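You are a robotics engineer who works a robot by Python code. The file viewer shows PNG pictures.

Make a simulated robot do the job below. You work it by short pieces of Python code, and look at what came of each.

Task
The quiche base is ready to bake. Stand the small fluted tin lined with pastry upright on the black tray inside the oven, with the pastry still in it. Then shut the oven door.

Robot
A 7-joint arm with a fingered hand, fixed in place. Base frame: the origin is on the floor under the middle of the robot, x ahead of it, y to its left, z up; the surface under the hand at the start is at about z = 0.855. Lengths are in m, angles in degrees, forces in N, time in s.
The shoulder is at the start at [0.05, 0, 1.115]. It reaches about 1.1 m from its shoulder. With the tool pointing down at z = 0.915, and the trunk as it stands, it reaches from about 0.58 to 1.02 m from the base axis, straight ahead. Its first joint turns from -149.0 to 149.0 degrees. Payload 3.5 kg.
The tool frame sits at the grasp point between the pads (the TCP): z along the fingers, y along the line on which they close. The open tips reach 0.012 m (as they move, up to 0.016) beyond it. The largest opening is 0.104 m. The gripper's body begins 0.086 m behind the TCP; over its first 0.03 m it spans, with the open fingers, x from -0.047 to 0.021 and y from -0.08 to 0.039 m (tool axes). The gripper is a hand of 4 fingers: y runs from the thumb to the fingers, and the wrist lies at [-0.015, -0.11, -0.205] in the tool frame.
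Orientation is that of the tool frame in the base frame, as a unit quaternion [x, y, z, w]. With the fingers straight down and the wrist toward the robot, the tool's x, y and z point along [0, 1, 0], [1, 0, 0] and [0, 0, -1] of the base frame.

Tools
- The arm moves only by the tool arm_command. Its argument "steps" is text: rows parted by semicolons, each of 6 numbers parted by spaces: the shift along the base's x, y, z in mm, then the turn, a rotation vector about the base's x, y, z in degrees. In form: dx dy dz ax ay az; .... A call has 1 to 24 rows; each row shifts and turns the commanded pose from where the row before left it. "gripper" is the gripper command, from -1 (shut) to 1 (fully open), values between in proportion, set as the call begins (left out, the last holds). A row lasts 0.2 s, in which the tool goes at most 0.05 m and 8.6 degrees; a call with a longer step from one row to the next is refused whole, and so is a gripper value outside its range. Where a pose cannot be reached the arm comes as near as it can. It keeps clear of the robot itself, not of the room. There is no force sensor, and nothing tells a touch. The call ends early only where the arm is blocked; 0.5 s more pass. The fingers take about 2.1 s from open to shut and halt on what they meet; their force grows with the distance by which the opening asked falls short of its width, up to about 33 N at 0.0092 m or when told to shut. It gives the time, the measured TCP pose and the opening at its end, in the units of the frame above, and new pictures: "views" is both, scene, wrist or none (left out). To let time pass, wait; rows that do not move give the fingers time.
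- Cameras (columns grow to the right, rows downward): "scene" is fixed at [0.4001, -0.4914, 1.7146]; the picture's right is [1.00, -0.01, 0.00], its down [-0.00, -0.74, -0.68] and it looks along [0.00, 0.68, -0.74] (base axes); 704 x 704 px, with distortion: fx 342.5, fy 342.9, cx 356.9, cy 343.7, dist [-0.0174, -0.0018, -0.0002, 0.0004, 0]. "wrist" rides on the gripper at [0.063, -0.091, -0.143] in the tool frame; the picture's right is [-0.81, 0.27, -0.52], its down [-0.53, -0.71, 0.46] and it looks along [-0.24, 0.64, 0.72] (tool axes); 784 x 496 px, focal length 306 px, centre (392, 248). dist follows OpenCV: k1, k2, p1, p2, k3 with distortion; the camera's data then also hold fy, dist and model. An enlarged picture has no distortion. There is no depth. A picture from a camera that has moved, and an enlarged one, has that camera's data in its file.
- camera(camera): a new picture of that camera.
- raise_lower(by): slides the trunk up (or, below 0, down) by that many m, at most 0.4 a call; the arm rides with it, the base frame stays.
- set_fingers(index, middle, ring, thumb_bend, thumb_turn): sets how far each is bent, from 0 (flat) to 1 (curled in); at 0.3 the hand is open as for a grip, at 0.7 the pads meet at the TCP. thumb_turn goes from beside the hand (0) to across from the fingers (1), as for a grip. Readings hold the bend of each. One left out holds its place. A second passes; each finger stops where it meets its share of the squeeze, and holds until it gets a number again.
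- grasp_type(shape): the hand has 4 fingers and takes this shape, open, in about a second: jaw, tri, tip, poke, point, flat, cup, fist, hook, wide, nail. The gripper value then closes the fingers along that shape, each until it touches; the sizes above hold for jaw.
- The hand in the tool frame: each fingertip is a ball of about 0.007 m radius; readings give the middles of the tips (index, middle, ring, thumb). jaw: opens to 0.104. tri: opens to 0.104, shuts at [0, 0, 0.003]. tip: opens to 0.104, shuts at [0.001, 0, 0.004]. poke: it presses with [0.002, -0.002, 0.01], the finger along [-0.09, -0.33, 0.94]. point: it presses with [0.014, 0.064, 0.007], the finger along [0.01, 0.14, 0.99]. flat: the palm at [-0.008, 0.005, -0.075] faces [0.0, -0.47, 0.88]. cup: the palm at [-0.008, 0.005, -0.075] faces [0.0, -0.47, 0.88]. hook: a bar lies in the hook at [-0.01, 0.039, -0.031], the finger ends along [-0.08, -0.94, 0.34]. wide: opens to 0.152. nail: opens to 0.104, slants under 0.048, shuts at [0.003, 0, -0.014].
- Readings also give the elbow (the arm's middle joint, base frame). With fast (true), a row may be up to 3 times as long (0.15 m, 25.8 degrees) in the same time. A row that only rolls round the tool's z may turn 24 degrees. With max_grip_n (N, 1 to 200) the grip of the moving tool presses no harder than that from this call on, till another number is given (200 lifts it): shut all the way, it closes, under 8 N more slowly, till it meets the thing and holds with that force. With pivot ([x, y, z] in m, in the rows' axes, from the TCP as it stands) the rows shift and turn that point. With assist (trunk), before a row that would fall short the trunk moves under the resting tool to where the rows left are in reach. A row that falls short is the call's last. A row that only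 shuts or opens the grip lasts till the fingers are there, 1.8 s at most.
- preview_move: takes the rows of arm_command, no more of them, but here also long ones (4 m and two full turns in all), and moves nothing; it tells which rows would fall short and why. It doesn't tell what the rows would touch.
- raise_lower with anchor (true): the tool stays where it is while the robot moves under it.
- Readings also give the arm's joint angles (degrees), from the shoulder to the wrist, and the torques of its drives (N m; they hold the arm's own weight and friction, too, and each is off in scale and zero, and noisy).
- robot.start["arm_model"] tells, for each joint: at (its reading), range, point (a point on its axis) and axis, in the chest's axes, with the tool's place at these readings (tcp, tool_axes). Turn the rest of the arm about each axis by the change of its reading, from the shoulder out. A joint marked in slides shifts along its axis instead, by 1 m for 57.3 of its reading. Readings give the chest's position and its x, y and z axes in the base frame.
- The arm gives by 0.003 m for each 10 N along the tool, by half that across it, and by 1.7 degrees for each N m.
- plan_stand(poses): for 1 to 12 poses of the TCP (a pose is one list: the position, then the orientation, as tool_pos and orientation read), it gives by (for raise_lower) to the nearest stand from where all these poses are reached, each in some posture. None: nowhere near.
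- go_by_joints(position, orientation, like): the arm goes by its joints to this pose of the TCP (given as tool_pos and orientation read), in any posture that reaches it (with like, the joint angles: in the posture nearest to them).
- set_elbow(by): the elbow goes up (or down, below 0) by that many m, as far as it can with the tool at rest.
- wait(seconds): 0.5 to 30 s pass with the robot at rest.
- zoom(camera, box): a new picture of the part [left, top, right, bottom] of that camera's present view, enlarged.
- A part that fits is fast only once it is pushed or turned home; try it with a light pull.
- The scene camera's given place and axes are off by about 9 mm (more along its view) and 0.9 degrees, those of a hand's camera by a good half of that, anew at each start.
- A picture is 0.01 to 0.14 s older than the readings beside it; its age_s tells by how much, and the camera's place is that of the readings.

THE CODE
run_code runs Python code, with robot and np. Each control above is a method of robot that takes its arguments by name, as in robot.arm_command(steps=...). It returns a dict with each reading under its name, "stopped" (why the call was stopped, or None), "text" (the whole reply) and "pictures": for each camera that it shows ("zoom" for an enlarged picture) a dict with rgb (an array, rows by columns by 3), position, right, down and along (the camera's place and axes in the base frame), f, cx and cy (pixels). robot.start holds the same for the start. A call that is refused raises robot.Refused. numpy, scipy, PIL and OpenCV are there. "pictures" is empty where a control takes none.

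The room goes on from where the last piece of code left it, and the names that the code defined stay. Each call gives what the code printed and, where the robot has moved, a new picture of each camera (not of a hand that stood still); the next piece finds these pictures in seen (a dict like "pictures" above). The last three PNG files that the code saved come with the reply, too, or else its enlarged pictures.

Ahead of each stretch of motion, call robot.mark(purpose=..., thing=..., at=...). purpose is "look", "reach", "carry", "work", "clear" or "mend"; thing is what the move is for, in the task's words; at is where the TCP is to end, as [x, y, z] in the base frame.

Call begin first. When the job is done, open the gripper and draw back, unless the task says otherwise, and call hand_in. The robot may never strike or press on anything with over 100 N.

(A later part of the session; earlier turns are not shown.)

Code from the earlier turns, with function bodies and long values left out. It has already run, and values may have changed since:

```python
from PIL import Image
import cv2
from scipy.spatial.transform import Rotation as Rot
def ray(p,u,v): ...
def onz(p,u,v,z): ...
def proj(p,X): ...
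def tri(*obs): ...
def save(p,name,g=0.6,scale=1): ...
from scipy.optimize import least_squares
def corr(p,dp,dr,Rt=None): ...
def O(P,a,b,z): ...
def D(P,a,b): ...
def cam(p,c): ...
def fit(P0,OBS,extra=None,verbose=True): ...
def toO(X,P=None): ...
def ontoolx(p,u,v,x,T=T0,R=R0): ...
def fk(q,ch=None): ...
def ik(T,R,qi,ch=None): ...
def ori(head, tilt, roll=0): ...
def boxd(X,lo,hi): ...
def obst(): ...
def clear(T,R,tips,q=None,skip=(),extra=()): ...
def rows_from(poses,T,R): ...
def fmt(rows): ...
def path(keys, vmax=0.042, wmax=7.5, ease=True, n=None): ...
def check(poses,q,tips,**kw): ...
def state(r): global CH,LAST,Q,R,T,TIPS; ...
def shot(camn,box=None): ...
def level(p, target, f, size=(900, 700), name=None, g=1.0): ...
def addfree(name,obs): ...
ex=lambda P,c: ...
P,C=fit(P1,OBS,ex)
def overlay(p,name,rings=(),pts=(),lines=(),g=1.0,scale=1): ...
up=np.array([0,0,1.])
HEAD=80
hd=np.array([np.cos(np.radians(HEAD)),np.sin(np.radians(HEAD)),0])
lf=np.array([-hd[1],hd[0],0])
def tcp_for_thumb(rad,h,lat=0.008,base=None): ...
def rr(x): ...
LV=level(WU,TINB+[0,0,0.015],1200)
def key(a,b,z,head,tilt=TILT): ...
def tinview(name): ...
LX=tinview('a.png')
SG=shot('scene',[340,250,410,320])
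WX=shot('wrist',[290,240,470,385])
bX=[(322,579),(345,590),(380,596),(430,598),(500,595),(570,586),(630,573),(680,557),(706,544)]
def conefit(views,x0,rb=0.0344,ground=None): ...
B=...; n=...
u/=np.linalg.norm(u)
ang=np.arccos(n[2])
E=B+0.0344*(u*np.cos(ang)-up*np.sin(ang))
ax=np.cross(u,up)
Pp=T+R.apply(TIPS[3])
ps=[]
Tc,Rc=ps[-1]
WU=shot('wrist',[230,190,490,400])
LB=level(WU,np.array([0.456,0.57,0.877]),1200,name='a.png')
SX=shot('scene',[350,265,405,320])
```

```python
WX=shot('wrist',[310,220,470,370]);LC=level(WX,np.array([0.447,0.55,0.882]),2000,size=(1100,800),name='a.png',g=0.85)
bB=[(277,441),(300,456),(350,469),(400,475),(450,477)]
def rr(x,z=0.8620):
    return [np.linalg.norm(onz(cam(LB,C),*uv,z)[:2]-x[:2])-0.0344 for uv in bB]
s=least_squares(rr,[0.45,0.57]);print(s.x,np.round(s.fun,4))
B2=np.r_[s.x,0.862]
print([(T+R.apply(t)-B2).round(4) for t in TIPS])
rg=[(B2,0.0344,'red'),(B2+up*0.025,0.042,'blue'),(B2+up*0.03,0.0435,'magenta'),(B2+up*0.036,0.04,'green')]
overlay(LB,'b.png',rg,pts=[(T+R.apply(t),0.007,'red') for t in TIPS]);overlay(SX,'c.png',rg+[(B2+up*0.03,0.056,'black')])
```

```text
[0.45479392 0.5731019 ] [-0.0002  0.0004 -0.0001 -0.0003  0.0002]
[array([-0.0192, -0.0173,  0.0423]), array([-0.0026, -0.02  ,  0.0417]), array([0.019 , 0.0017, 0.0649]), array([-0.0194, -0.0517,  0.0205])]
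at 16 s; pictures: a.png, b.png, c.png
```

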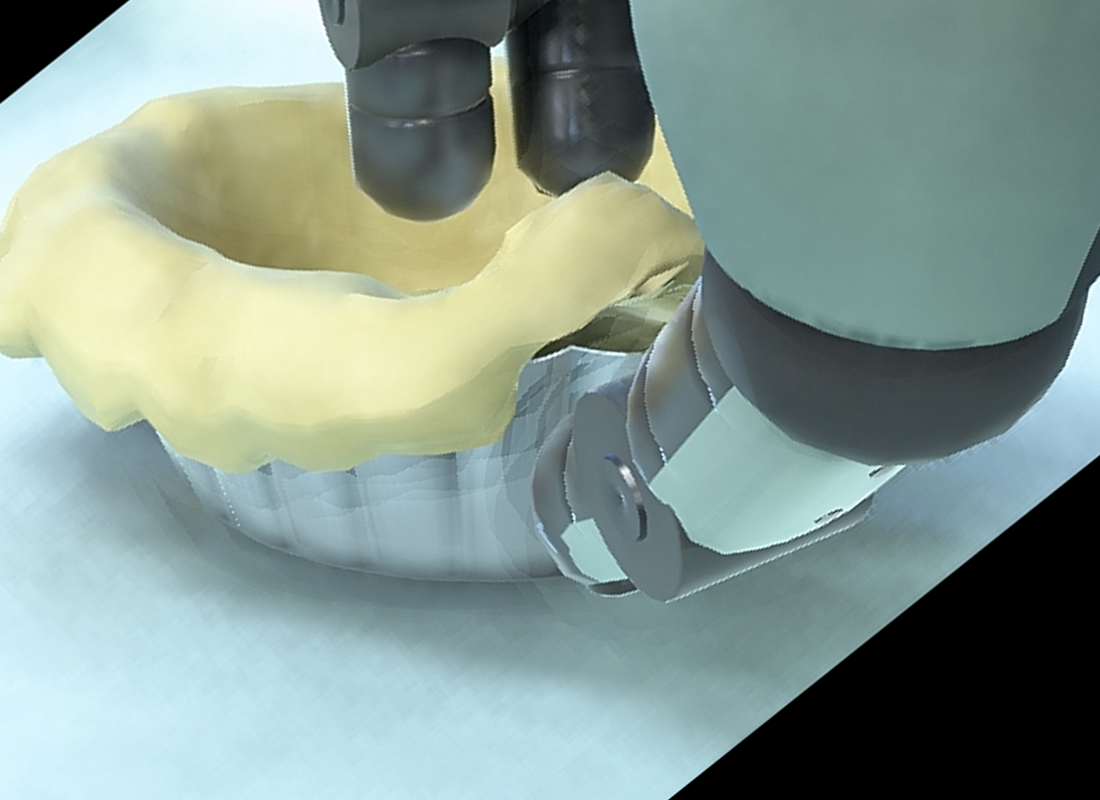

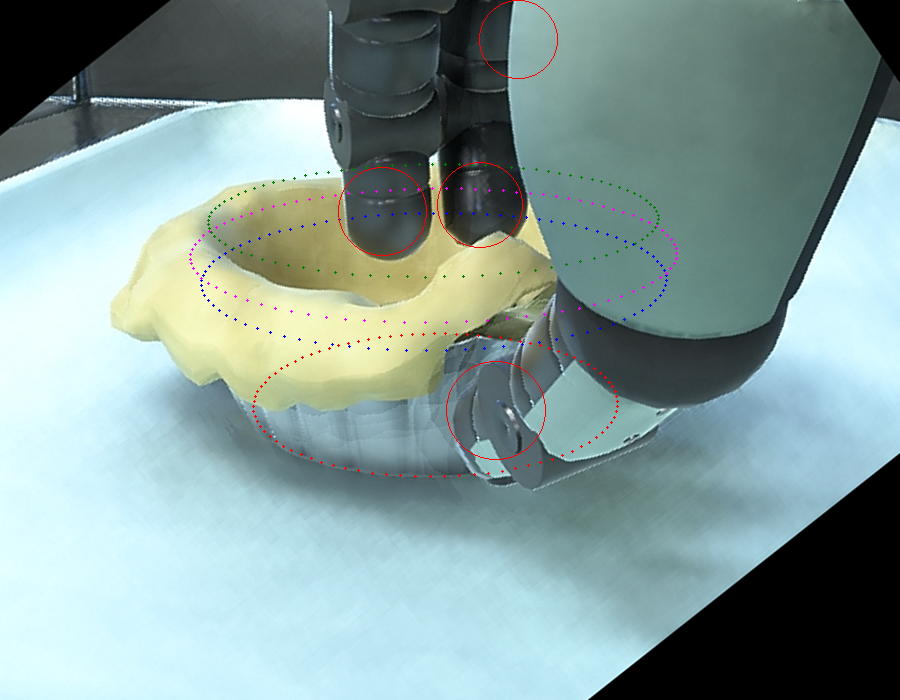

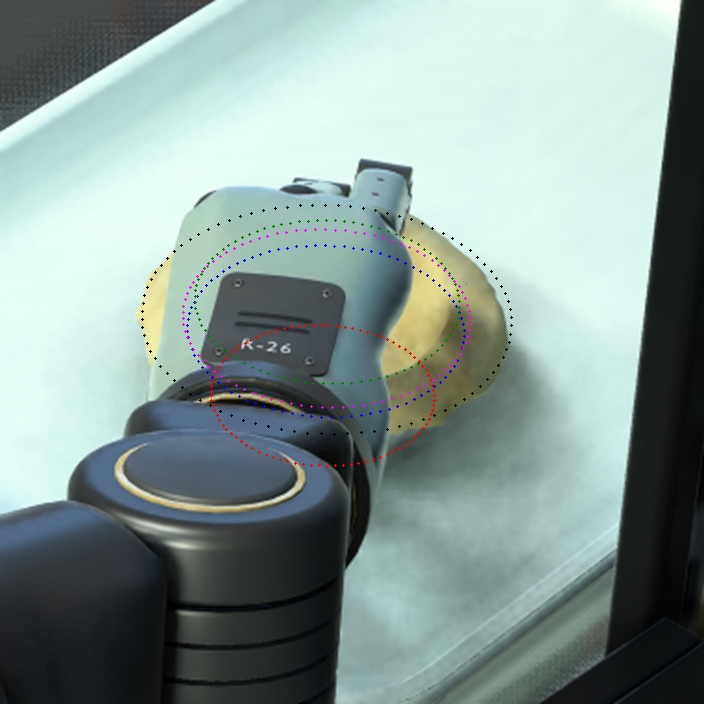

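```python
def flatfit(views,x0,z):
    t=np.linspace(0,2*np.pi,720)
    def rr(x):
        out=[]
        circ=lambda h,r:np.r_[x,z+h]+r*np.c_[np.cos(t),np.sin(t),0*t]
        for p,pts in views:
            hull=cv2.convexHull(np.concatenate([proj(cam(p,C),circ(0,0.0344)),proj(cam(p,C),circ(0.025,0.0422))]).astype(np.float32))
            out+=[cv2.pointPolygonTest(hull,(float(a[0]),float(a[1])),True)/p['f']*np.linalg.norm(np.r_[x,z]-p['position'])*1000 for a in pts]
        return np.array(out)
    s=least_squares(rr,x0,jac=lambda x:np.array([(rr(x+e)-rr(x-e))/(2*e.sum()) for e in np.diag([2e-4]*2)]).T,x_scale=0.01)
    print(s.x.round(4),s.fun.round(1));return np.r_[s.x,z]
print('before',flatfit([(LV,[(232,368),(252,408),(275,445),(320,470),(370,484),(420,488)])],np.array([0.45,0.59]),0.8623))
B2=flatfit([(LC,[(152,425),(185,478),(215,515),(260,545),(340,569),(430,579),(500,581)])],B2[:2],0.8623)
TILT=20;Rg=ori(HEAD,TILT)
Tg=tcp_for_thumb(0.0503,0.0088,lat=0.0025,base=B2)-(T-Tc)*np.array([1,1,0])-[0,0,0.0003]
print(Tg,[(Tg+Rg.apply(t)-B2).round(4) for t in TIPS])
ps=path([[*Tc,HEAD,35,0],[*Tg,HEAD,TILT,0]],vmax=0.01,wmax=4.5)
for a,b in ps: print([(a+b.apply(t)-B2).round(4) for t in TIPS[[1,3]]])
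qq=check(ps,Q,TIPS,skip=('counter',))
```

```text
[0.4492 0.5894] [-0.4  0.2  0.4  0.1 -0.2 -0. ]
before [0.44924658 0.58936659 0.8623    ]
[0.453  0.5739] [-0.7  0.3  0.5  0.  -0.1  0.  -0.2]
[0.44353582 0.5396699  0.87769844] [array([-0.0111, -0.008 ,  0.0207]), array([ 0.0055, -0.0108,  0.0201]), array([0.028 , 0.0159, 0.0359]), array([-0.0121, -0.0468,  0.0085])]
[array([-0.0011, -0.0177,  0.0395]), array([-0.018 , -0.0499,  0.0192])]
[array([ 0.0002, -0.0163,  0.0359]), array([-0.0169, -0.0493,  0.0172])]
[array([ 0.0019, -0.0144,  0.0308]), array([-0.0154, -0.0485,  0.0143])]
[array([ 0.0037, -0.0126,  0.0256]), array([-0.0138, -0.0477,  0.0114])]
[array([ 0.0049, -0.0114,  0.0219]), array([-0.0127, -0.0471,  0.0095])]
[array([ 0.0055, -0.0108,  0.0201]), array([-0.0121, -0.0468,  0.0085])]
[-0.161 -0.009  0.891] [-42.  77.   3.   3.  75. -37. -86.] 6.0 (np.float64(0.018), 'body0', 'door')
[-0.161 -0.007  0.889] [-42.  78.   3.   3.  70. -37. -81.] 6.3 (np.float64(0.025), 'body0', 'door')
[-0.161 -0.005  0.885] [-43.  79.   3.   3.  62. -38. -75.] 6.6 (np.float64(0.035), 'body0', 'door')
[-0.161 -0.003  0.881] [-43.  80.   4.   4.  55. -39. -68.] 7.1 (np.float64(0.045), 'body0', 'door')
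[-0.16  -0.001  0.879] [-44.  81.   4.   4.  51. -40. -64.] 7.4 (np.float64(0.051), 'body0', 'door')
[-0.16  -0.001  0.878] [-44.  81.   4.   4.  49. -41. -62.] 7.6 (np.float64(0.053), 'body2', 'left')
at 16 s; pictures: none, as the robot has not moved
```

```python
Tg=Tg+hd*0.0015
ps=path([[*Tc,HEAD,35,0],[*Tg,HEAD,TILT,0]],vmax=0.01,wmax=4.5)
robot.mark(purpose='mend',thing='small fluted tin lined with pastry',at=[round(float(v),3) for v in Tg])
state(robot.set_fingers(ring=0.15))
state(robot.arm_command(steps=fmt(rows_from(ps,Tc,Rc)),max_grip_n=20))
Tc,Rc=ps[-1];print('err',(T-Tc).round(4),np.degrees((R*Rc.inv()).as_rotvec()).round(2))
print([(T+R.apply(t)-B2).round(4) for t in TIPS])
rg=[(B2,0.0344,'red'),(B2+up*0.026,0.0425,'blue')]
WU=shot('wrist',[260,190,490,400]);LD=level(WU,B2+up*0.015,1400,name='a.png')
overlay(LD,'b.png',rg,pts=[(T+R.apply(t),0.007,'red') for t in TIPS])
```

```text
{'stopped': None, 'time_s': 16.7, 'tool_pos': [0.4376, 0.5318, 0.8925], 'orientation': [0.083, 0.95, 0.3, 0.027], 'finger_gap': 0.0259, 'bend': [0.55, 0.55, 0.16, 0.66, 1.0], 'fingertips': [[0.0061, 0.0258, 0.0037], [-0.0111, 0.027, 0.0049], [-0.0299, 0.0788, -0.0083], [-0.0005, -0.0145, 0.003]], 'joint angles': [-41.4, 76.4, 3.1, 2.8, 78.3, -37.3, -89.2], 'joint torques': [-0.95, 15.67, -7.96, -6.91, 0.63, -0.03, 0.17], 'chest position': [-0.0009, 0.0015, 1.1143]}
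{'stopped': None, 'time_s': 18.3, 'tool_pos': [0.4426, 0.5406, 0.8784], 'orientation': [0.086, 0.981, 0.174, 0.014], 'finger_gap': 0.0259, 'bend': [0.55, 0.55, 0.15, 0.66, 1.0], 'fingertips': [[0.0061, 0.0258, 0.0037], [-0.0111, 0.027, 0.0049], [-0.0308, 0.08, -0.0091], [-0.0005, -0.0145, 0.003]], 'joint angles': [-43.9, 81.3, 4.0, 3.6, 48.9, -41.2, -62.2], 'joint torques': [-0.89, 16.72, -4.75, -5.22, 0.54, 0.45, 0.2], 'chest position': [-0.0008, 0.0016, 1.1143]}
err [-0.0012 -0.0005  0.0007] [0.13 0.12 0.  ]
[array([-0.012 , -0.0071,  0.0215]), array([ 0.0052, -0.0086,  0.0208]), array([0.0325, 0.0323, 0.0521]), array([-0.0121, -0.0458,  0.0083])]
at 18 s; pictures: scene, wrist, a.png, b.png
```

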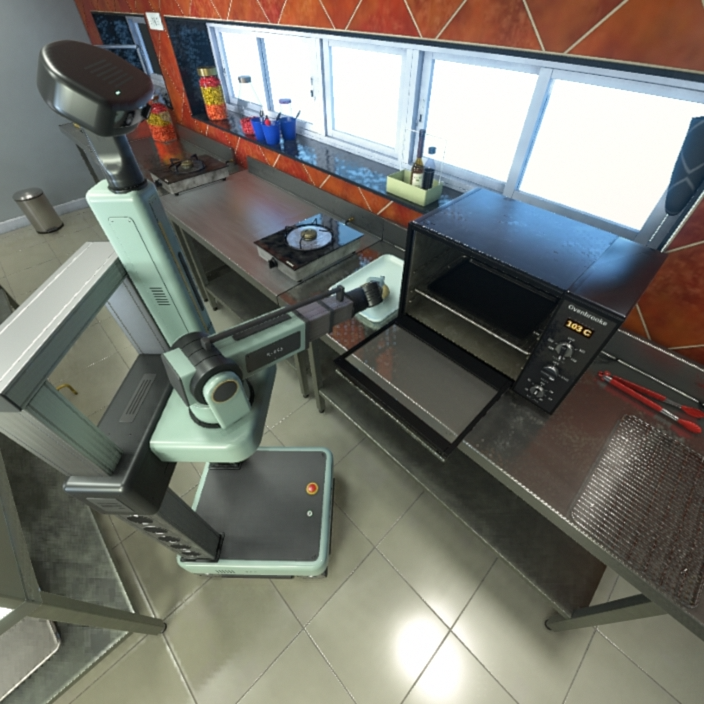

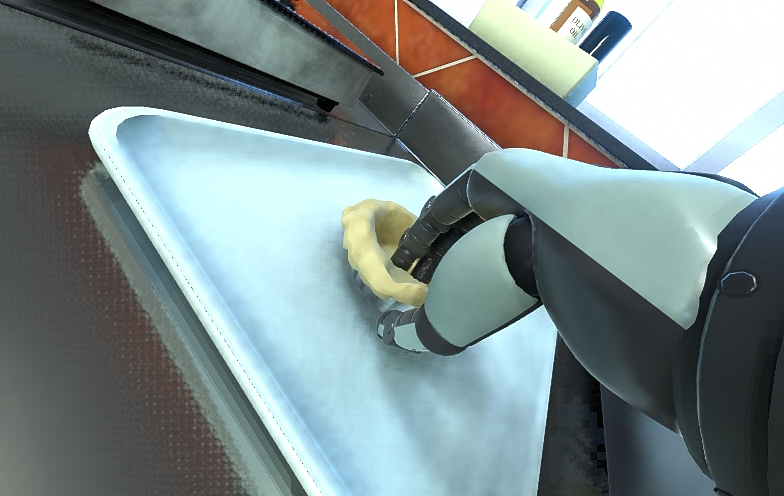

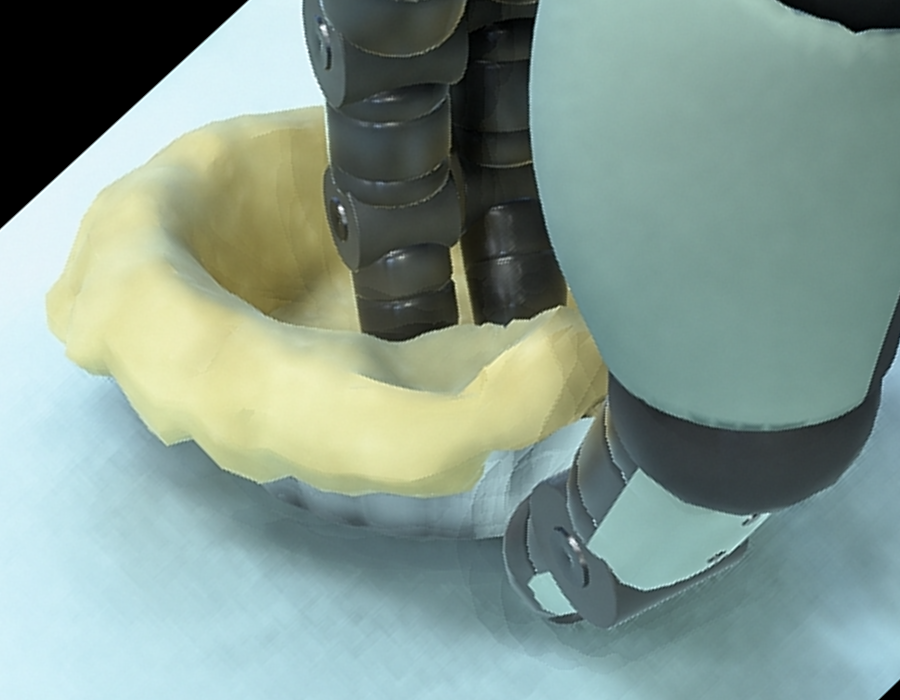

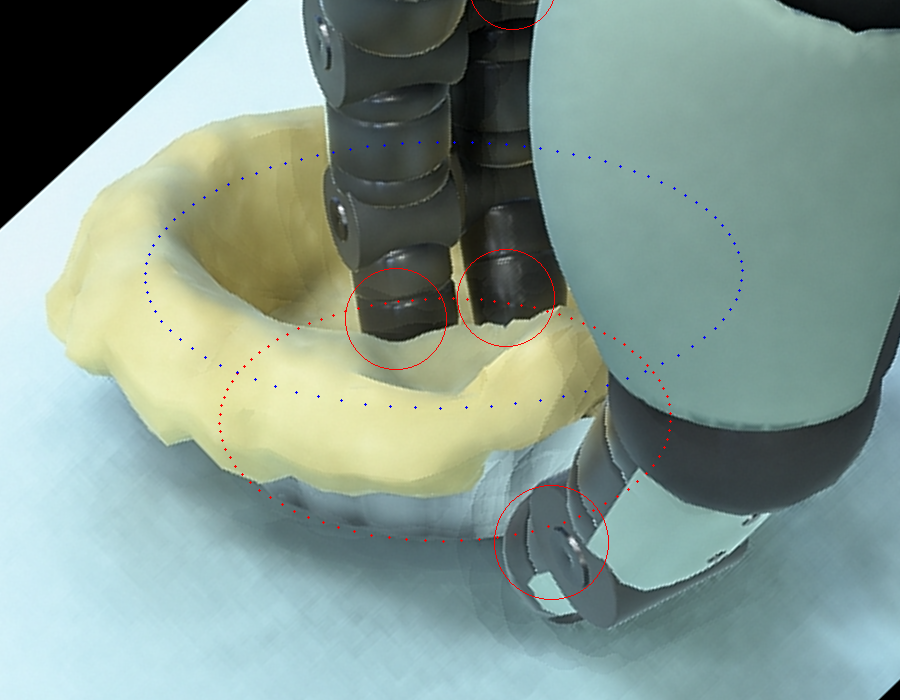

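```python
state(robot.set_fingers(index=0.78,middle=0.78,thumb_bend=0.72))
print([(T+R.apply(t)-B2).round(4) for t in TIPS])
WU=shot('wrist',[260,190,490,400]);LE=level(WU,B2+up*0.015,1400,name='a.png')
overlay(LE,'b.png',rg,pts=[(T+R.apply(t),0.007,'red') for t in TIPS])
SX=shot('scene',[350,265,405,320]);overlay(SX,'c.png',rg+[(B2+up*0.03,0.056,'black')])
```

```text
{'stopped': None, 'time_s': 19.7, 'tool_pos': [0.4425, 0.5404, 0.8788], 'orientation': [0.086, 0.981, 0.174, 0.014], 'finger_gap': 0.003, 'bend': [0.71, 0.72, 0.15, 0.7, 1.0], 'fingertips': [[0.0063, 0.009, 0.0007], [-0.0111, 0.0072, -0.0039], [-0.0308, 0.08, -0.0091], [0.001, -0.008, 0.0027]], 'joint angles': [-43.9, 81.3, 4.0, 3.6, 48.9, -41.3, -62.2], 'joint torques': [-0.17, 16.02, -5.13, -4.24, 0.49, 0.42, 0.23], 'chest position': [-0.0009, 0.0015, 1.1143]}
[array([-0.0152, -0.0238,  0.019 ]), array([ 0.0014, -0.0301,  0.0226]), array([0.0324, 0.0321, 0.0525]), array([-0.0127, -0.0398,  0.0112])]
at 21 s; pictures: scene, wrist, a.png, b.png, c.png
```

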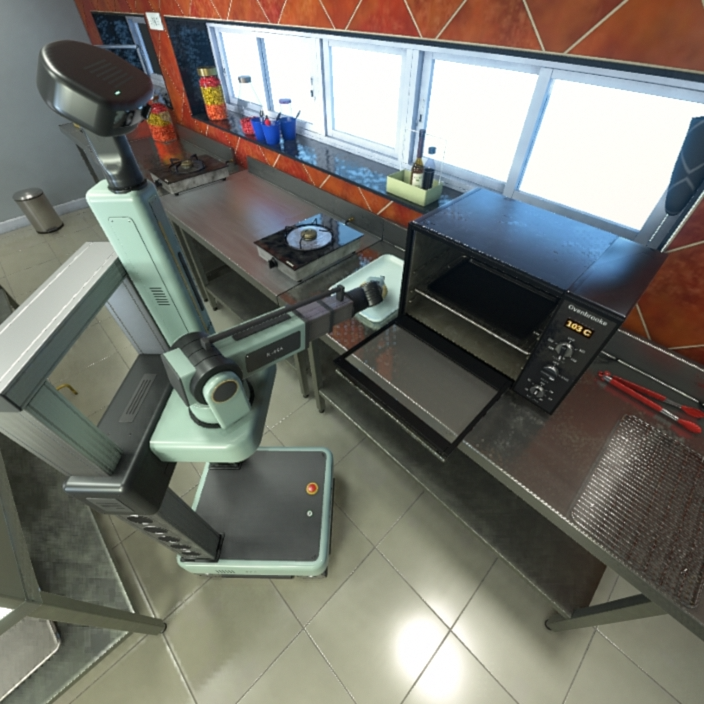

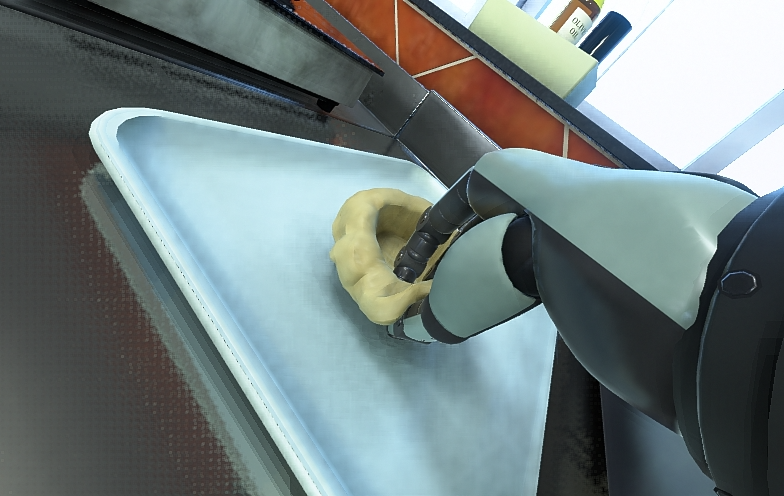

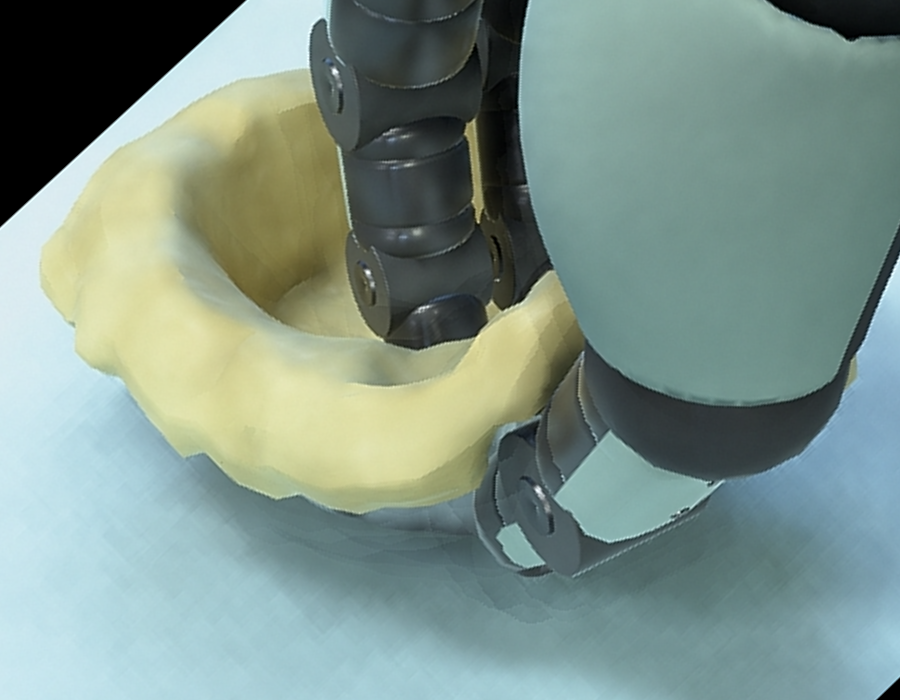

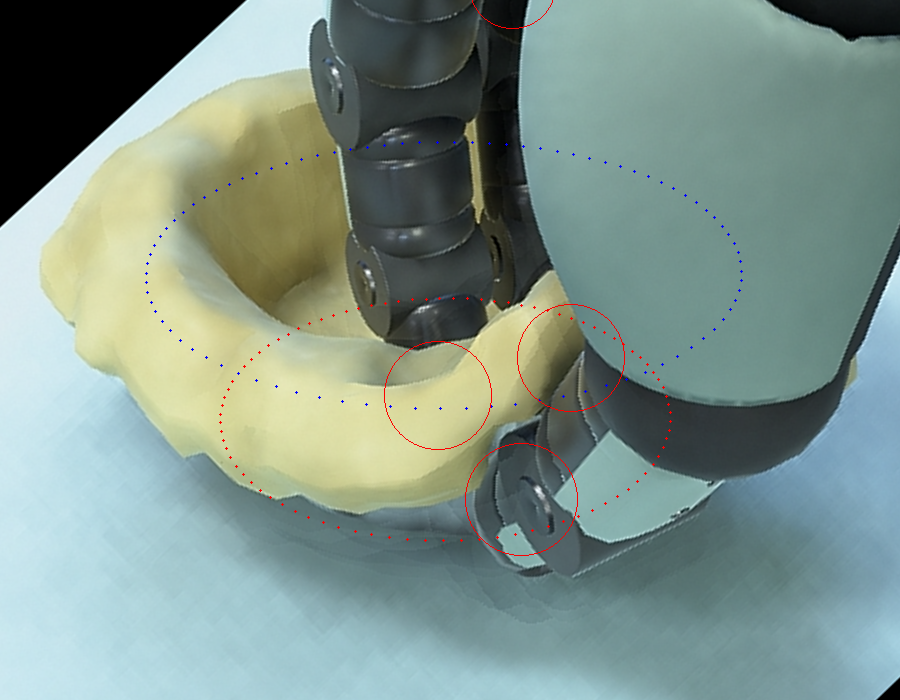

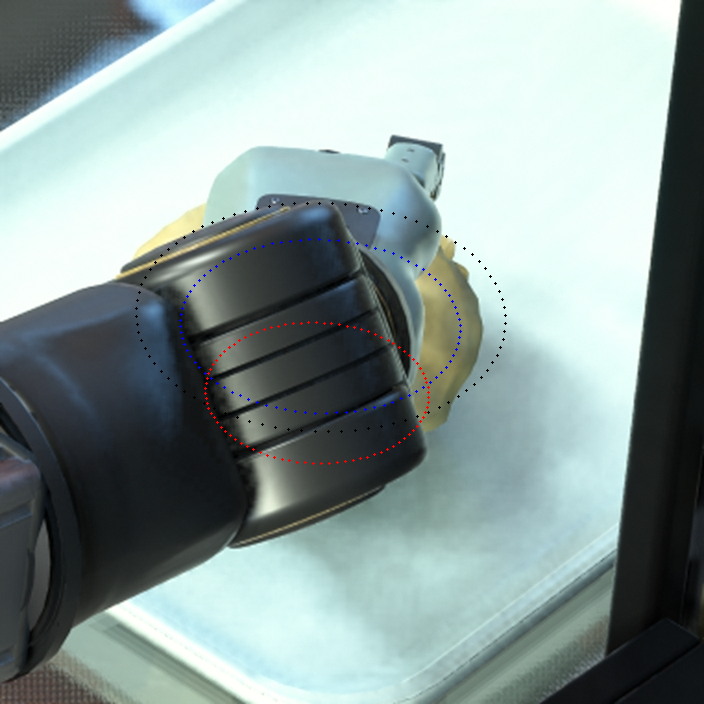

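```python
Wa=shot('wrist',[290,160,490,360])
robot.mark(purpose='carry',thing='small fluted tin lined with pastry',at=[0.785,0.355,1.02])
ps=[(Tc+up*h,Rc) for h in (0.002,0.006,0.012,0.017,0.02)]
state(robot.arm_command(steps=fmt(rows_from(ps,Tc,Rc))))
Tc,Rc=ps[-1]
Wb=shot('wrist',[290,160,490,360])
Image.fromarray(np.vstack([Wa['rgb'],Wb['rgb']])).save('a.png')
WU=shot('wrist',[260,170,490,400]);LF=level(WU,B2+up*0.035,1400,name='b.png')
SX=shot('scene',[345,255,410,320]);save(SX,'c.png',1.0)
```

```text
{'stopped': None, 'time_s': 23.7, 'tool_pos': [0.4438, 0.5395, 0.8993], 'orientation': [0.086, 0.981, 0.173, 0.015], 'finger_gap': 0.0045, 'bend': [0.74, 0.75, 0.15, 0.7, 1.0], 'fingertips': [[0.0062, 0.0022, -0.0049], [-0.0126, 0.0017, -0.0086], [-0.0299, 0.0809, -0.0085], [-0.0054, -0.012, 0.004]], 'joint angles': [-43.9, 83.4, 3.9, 3.6, 47.1, -42.7, -59.9], 'joint torques': [-0.58, 17.32, -3.4, -3.83, 0.73, 0.43, 0.16], 'chest position': [-0.0008, 0.0016, 1.1142]}
at 25 s; pictures: scene, wrist, a.png, b.png, c.png
```

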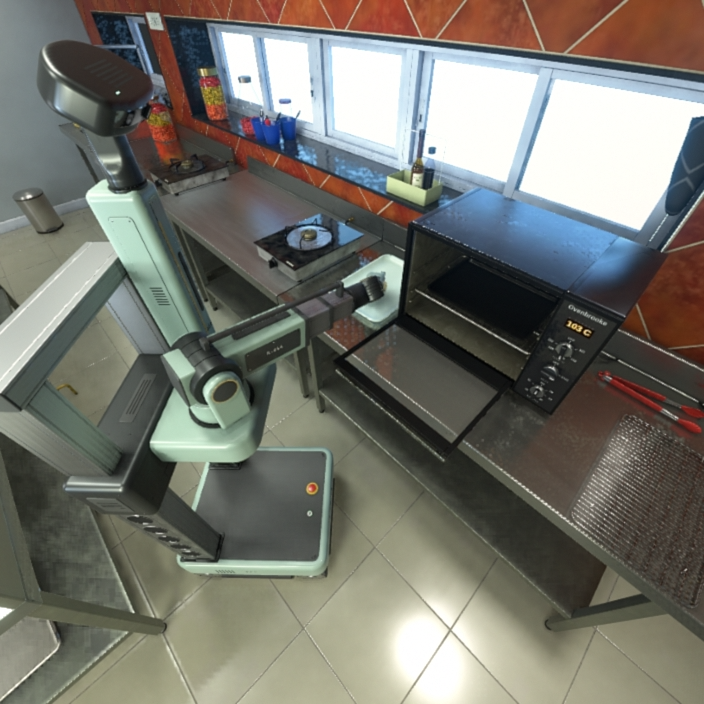

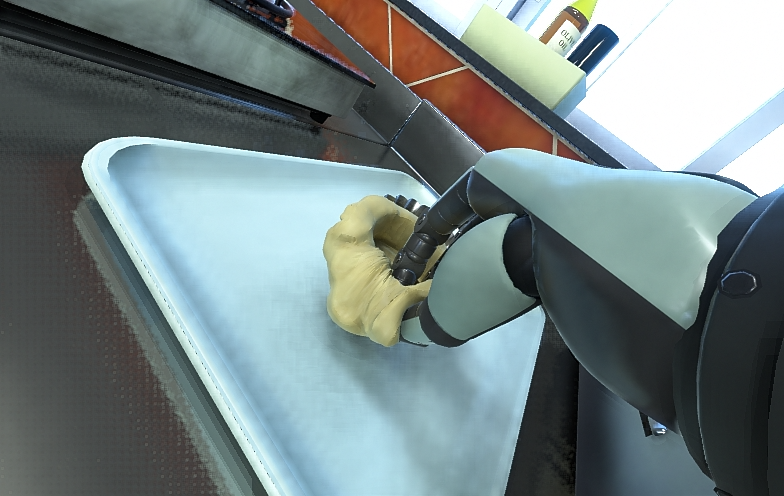

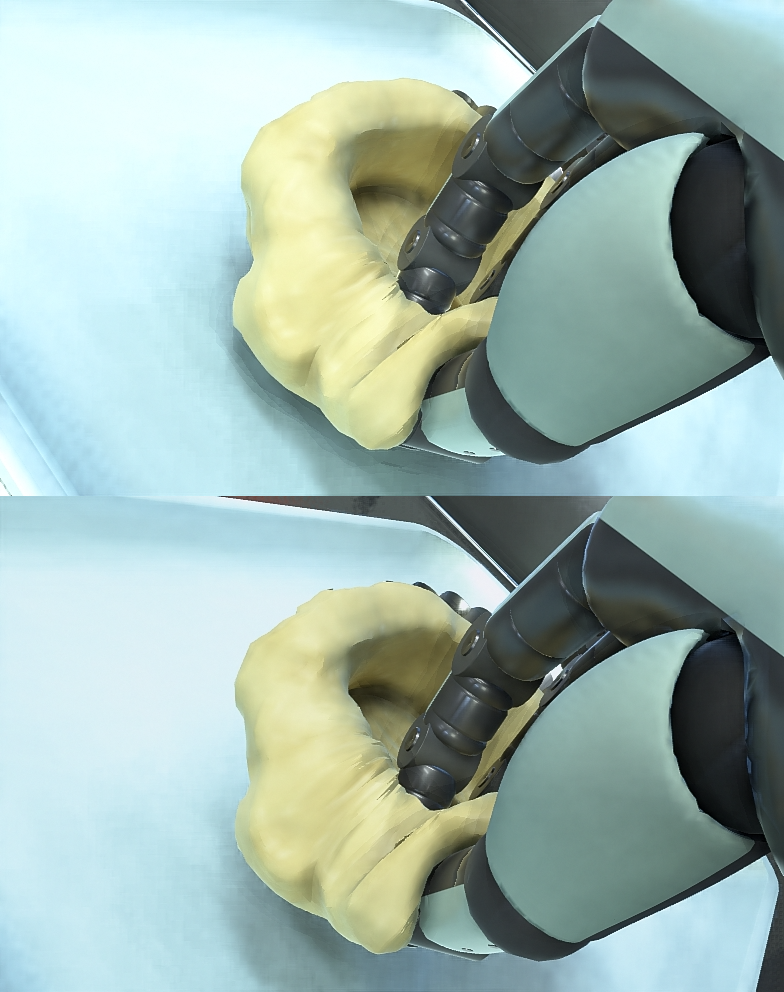

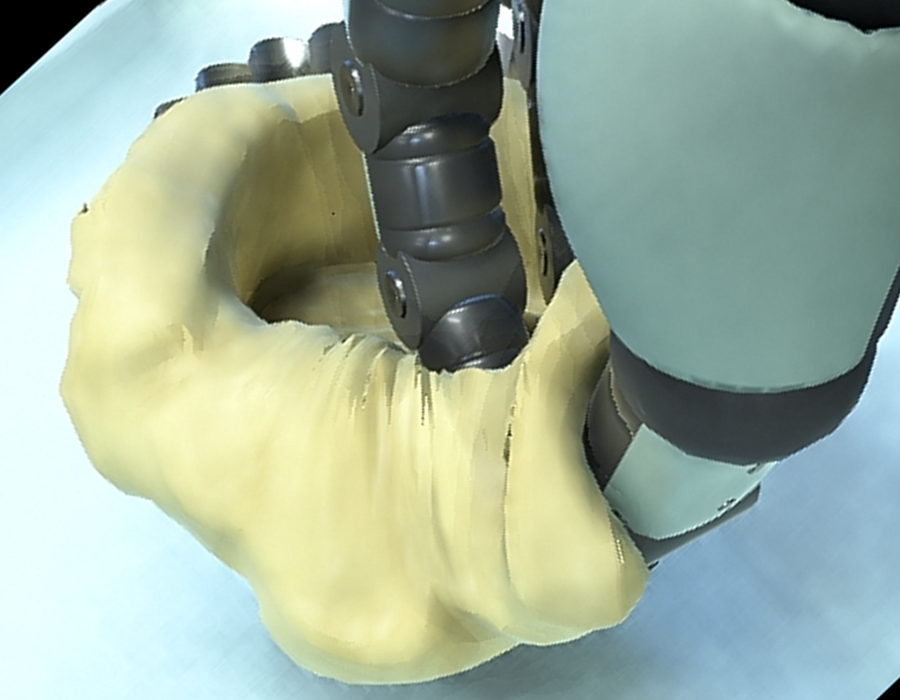

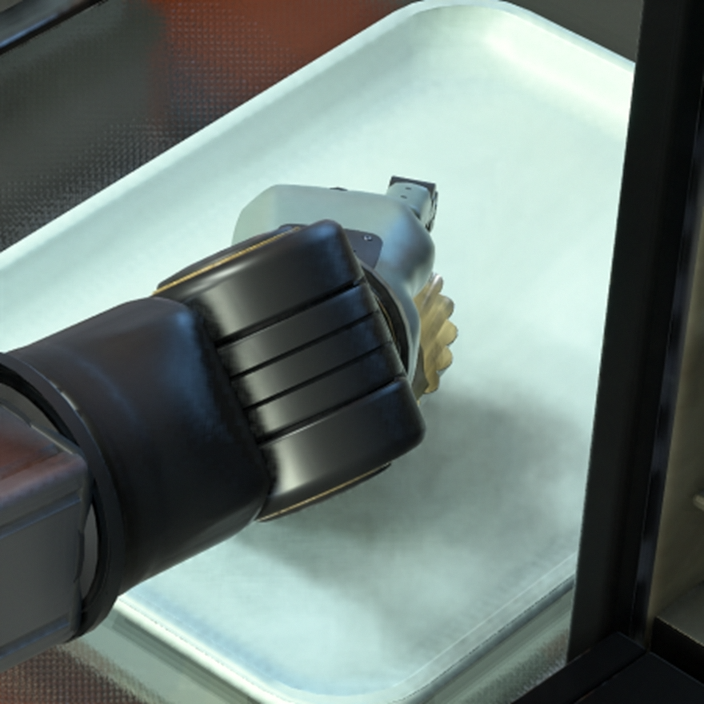

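```python
ps=[(Tc-up*h,Rc) for h in (0.005,0.013,0.018,0.0195)]
robot.mark(purpose='mend',thing='small fluted tin lined with pastry',at=[round(float(v),3) for v in ps[-1][0]])
state(robot.arm_command(steps=fmt(rows_from(ps,Tc,Rc))))
Tc,Rc=ps[-1]
state(robot.set_fingers(index=0.69,middle=0.68))
WU=shot('wrist',[260,160,490,400]);LG=level(WU,B2+up*0.02,1300,name='a.png')
SX=shot('scene',[345,255,410,320]);save(SX,'c.png',1.0)
```

```text
{'stopped': None, 'time_s': 26.2, 'tool_pos': [0.4451, 0.539, 0.8808], 'orientation': [0.086, 0.981, 0.174, 0.014], 'finger_gap': 0.0042, 'bend': [0.74, 0.75, 0.15, 0.7, 1.0], 'fingertips': [[0.0061, 0.0011, -0.0047], [-0.0113, 0.0011, -0.009], [-0.0299, 0.0809, -0.0085], [-0.004, -0.0117, 0.0041]], 'joint angles': [-43.8, 81.4, 4.0, 3.6, 49.0, -41.4, -62.3], 'joint torques': [-1.08, 14.86, -4.08, -4.21, 0.55, 0.42, 0.17], 'chest position': [-0.0009, 0.0014, 1.1143]}
{'stopped': None, 'time_s': 27.5, 'tool_pos': [0.4443, 0.5399, 0.8788], 'orientation': [0.086, 0.981, 0.174, 0.014], 'finger_gap': 0.0035, 'bend': [0.68, 0.68, 0.15, 0.69, 1.0], 'fingertips': [[0.0056, 0.0131, 0.0022], [-0.0151, 0.012, 0.0], [-0.0299, 0.0809, -0.0085], [-0.0005, -0.0057, 0.0011]], 'joint angles': [-43.8, 81.3, 4.0, 3.7, 49.1, -41.3, -62.4], 'joint torques': [-1.49, 14.8, -5.06, -4.72, 0.34, 0.31, 0.16], 'chest position': [-0.0009, 0.0015, 1.1142]}
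at 28 s; pictures: scene, wrist, a.png, c.png
```

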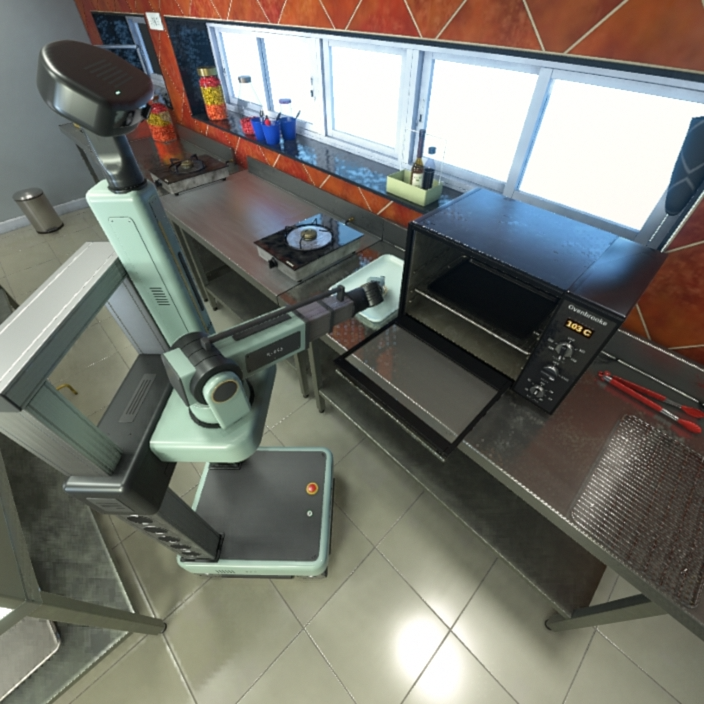

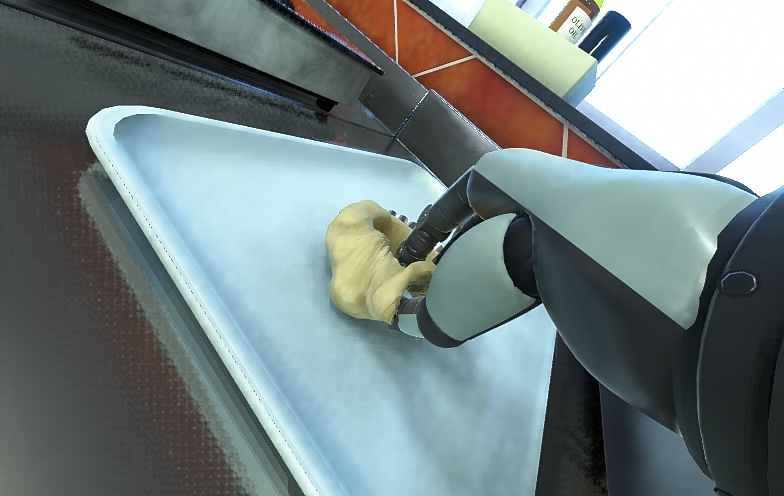

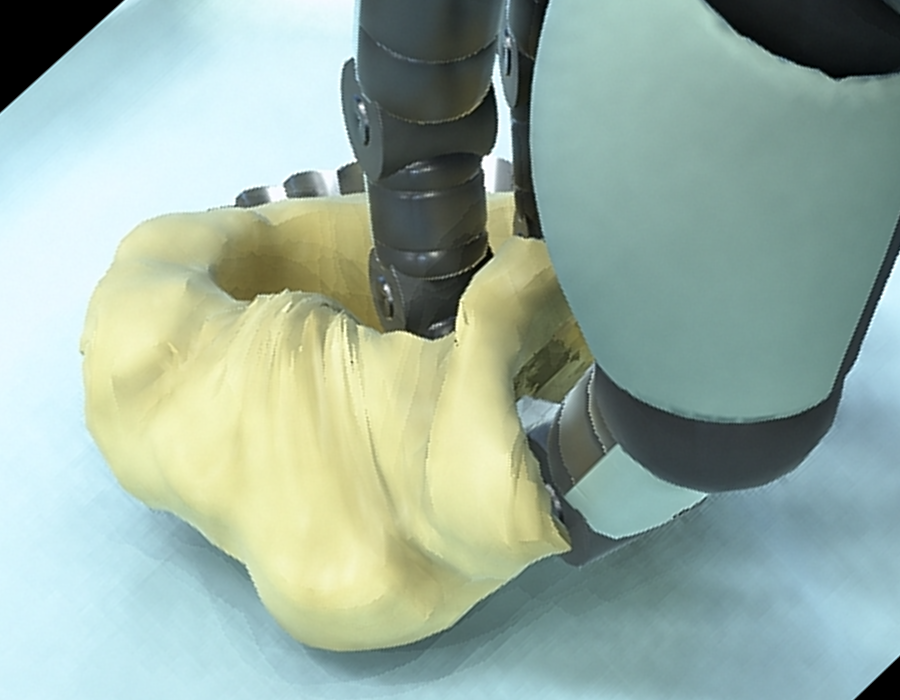

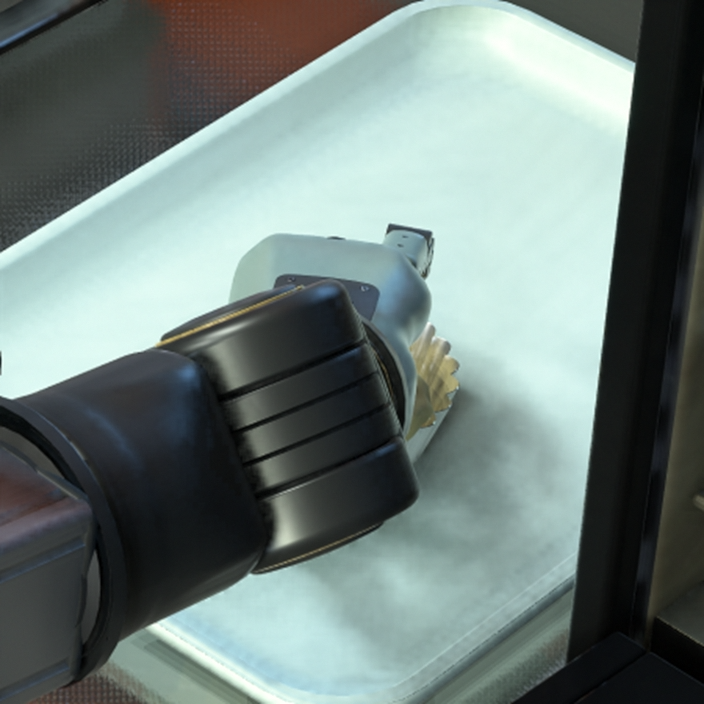

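```python
state(robot.set_fingers(index=0.52,middle=0.52,thumb_bend=0.66))
WU=shot('wrist',[260,160,490,400]);LH=level(WU,B2+up*0.02,1300,name='a.png')
SX=shot('scene',[345,255,410,320]);save(SX,'c.png',1.0)
overlay(LH,'b.png',rg,pts=[(T+R.apply(t),0.007,'red') for t in TIPS])
```

```text
{'stopped': None, 'time_s': 28.5, 'tool_pos': [0.4443, 0.5398, 0.8785], 'orientation': [0.086, 0.981, 0.174, 0.014], 'finger_gap': 0.0288, 'bend': [0.52, 0.52, 0.15, 0.66, 1.0], 'fingertips': [[0.0056, 0.0297, 0.0042], [-0.0111, 0.0298, 0.0034], [-0.0299, 0.0809, -0.0085], [-0.0029, -0.0126, 0.0018]], 'joint angles': [-43.8, 81.3, 4.0, 3.7, 49.0, -41.3, -62.4], 'joint torques': [-0.67, 16.66, -4.98, -3.64, 0.59, 0.4, 0.16], 'chest position': [-0.0008, 0.0015, 1.1143]}
at 29 s; pictures: scene, wrist, a.png, c.png, b.png
```

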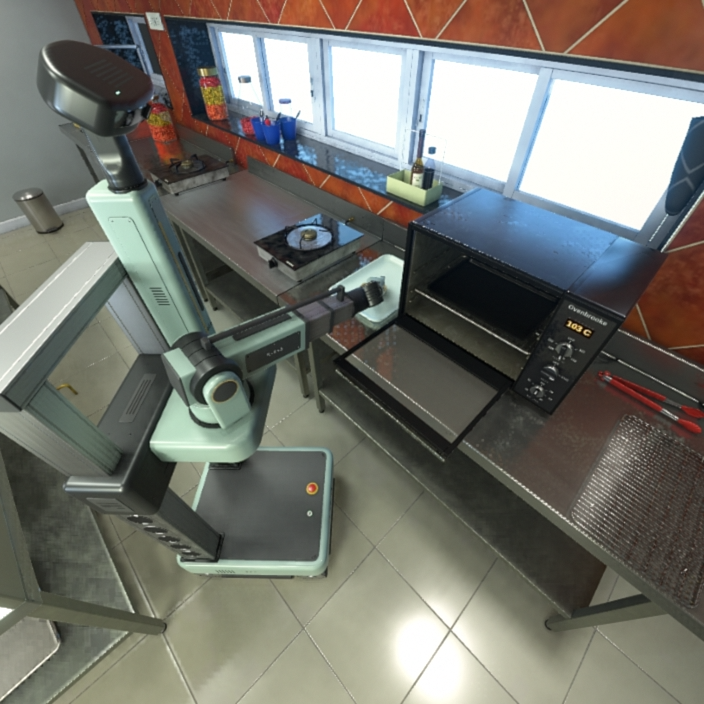

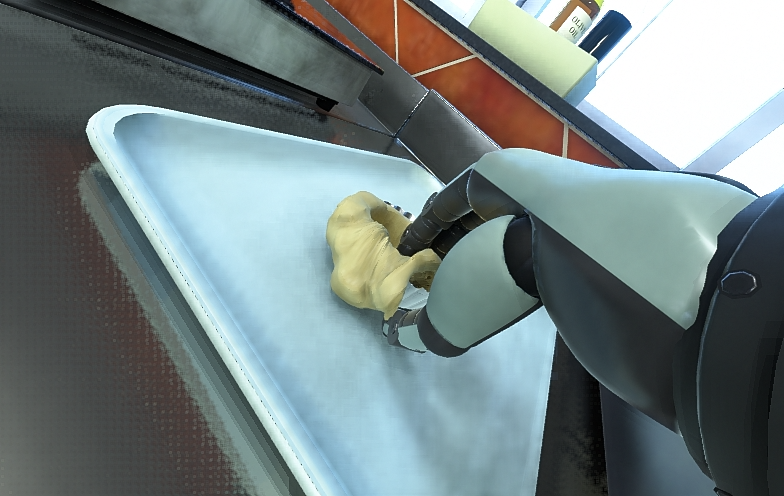

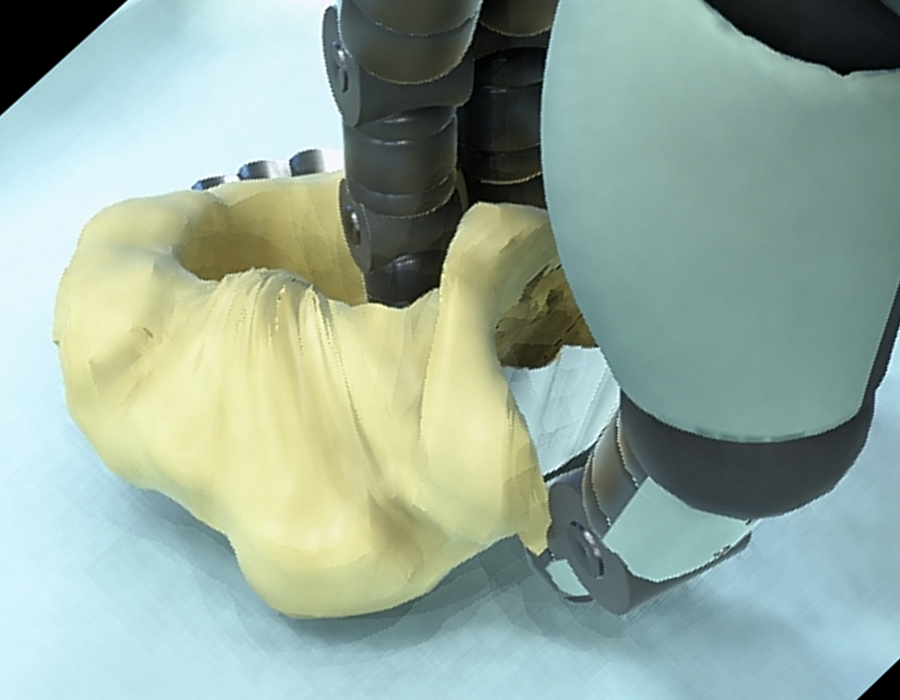

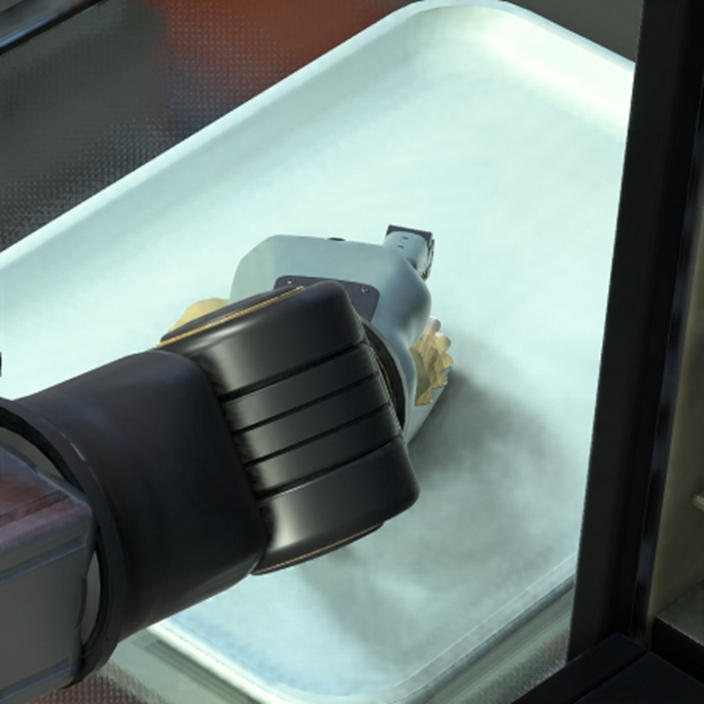

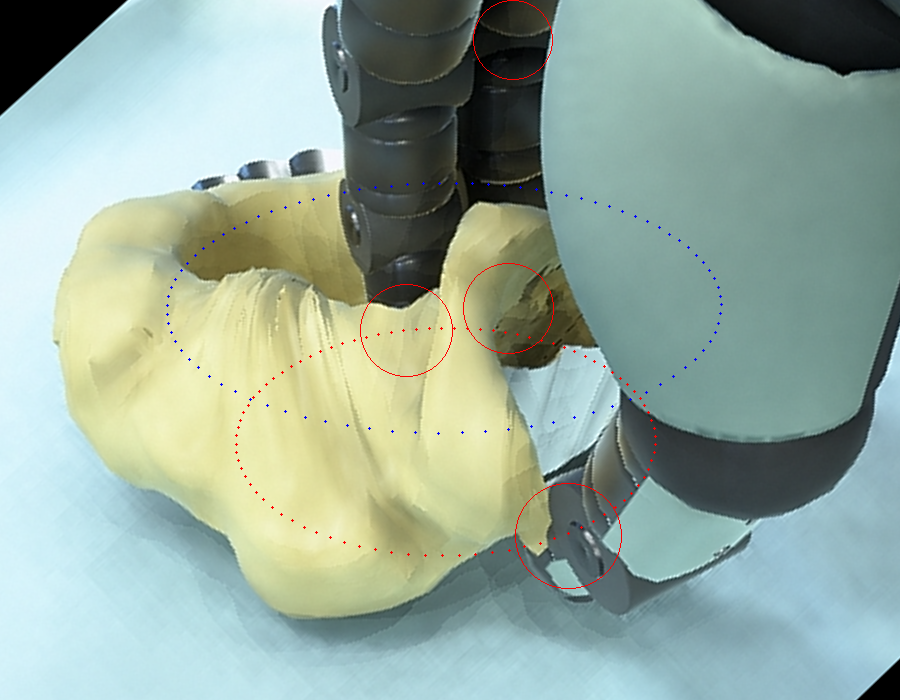

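```python
Tl=Tc+up*0.115-lf*0.004
ps=[(Tc+up*h-lf*l,Rc) for h,l in ((0.005,0.002),(0.015,0.004),(0.032,0.004),(0.058,0.004),(0.086,0.004),(0.106,0.004),(0.115,0.004))]
qq=check(ps,Q,TIPS,skip=('counter',))
robot.mark(purpose='mend',thing='pastry in the tin',at=[round(float(v),3) for v in Tl])
state(robot.arm_command(steps=fmt(rows_from(ps,Tc,Rc))))
Tc,Rc=ps[-1]
WI=shot('wrist',[235,280,395,420]);LI=level(WI,B2+up*0.02,1900,name='a.png')
SI=shot('scene',[348,264,398,314]);save(SI,'b.png',1.1)
```

```text
[-0.16   0.002  0.883] [-44.  82.   4.   4.  48. -42. -62.] 7.7 (np.float64(0.051), 'body2', 'left')
[-0.158  0.003  0.893] [-44.  83.   4.   4.  47. -42. -61.] 7.6 (np.float64(0.049), 'body2', 'left')
[-0.158  0.003  0.91 ] [-44.  85.   4.   4.  46. -44. -59.] 7.5 (np.float64(0.049), 'body2', 'left')
[-0.158  0.003  0.936] [-44.  87.   4.   4.  44. -46. -56.] 7.4 (np.float64(0.049), 'body2', 'left')
[-0.158  0.003  0.964] [-44.  90.   4.   4.  42. -48. -53.] 7.4 (np.float64(0.049), 'body2', 'left')
[-0.158  0.003  0.984] [-44.  93.   4.   4.  41. -49. -51.] 7.4 (np.float64(0.049), 'body2', 'left')
[-0.158  0.003  0.993] [-44.  94.   4.   4.  40. -50. -50.] 7.5 (np.float64(0.049), 'body2', 'left')
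{'stopped': None, 'time_s': 30.6, 'tool_pos': [0.4484, 0.5404, 0.9935], 'orientation': [0.086, 0.981, 0.173, 0.014], 'finger_gap': 0.0294, 'bend': [0.52, 0.52, 0.15, 0.66, 1.0], 'fingertips': [[0.0055, 0.0307, 0.0042], [-0.0111, 0.0309, 0.0041], [-0.0299, 0.0809, -0.0085], [-0.0036, -0.0116, 0.0023]], 'joint angles': [-43.6, 93.7, 3.9, 3.6, 40.4, -50.4, -50.4], 'joint torques': [-1.12, 16.59, 2.06, 0.72, 0.62, 0.57, 0.17], 'chest position': [-0.0008, 0.0015, 1.1143]}
at 31 s; pictures: scene, wrist, a.png, b.png
```

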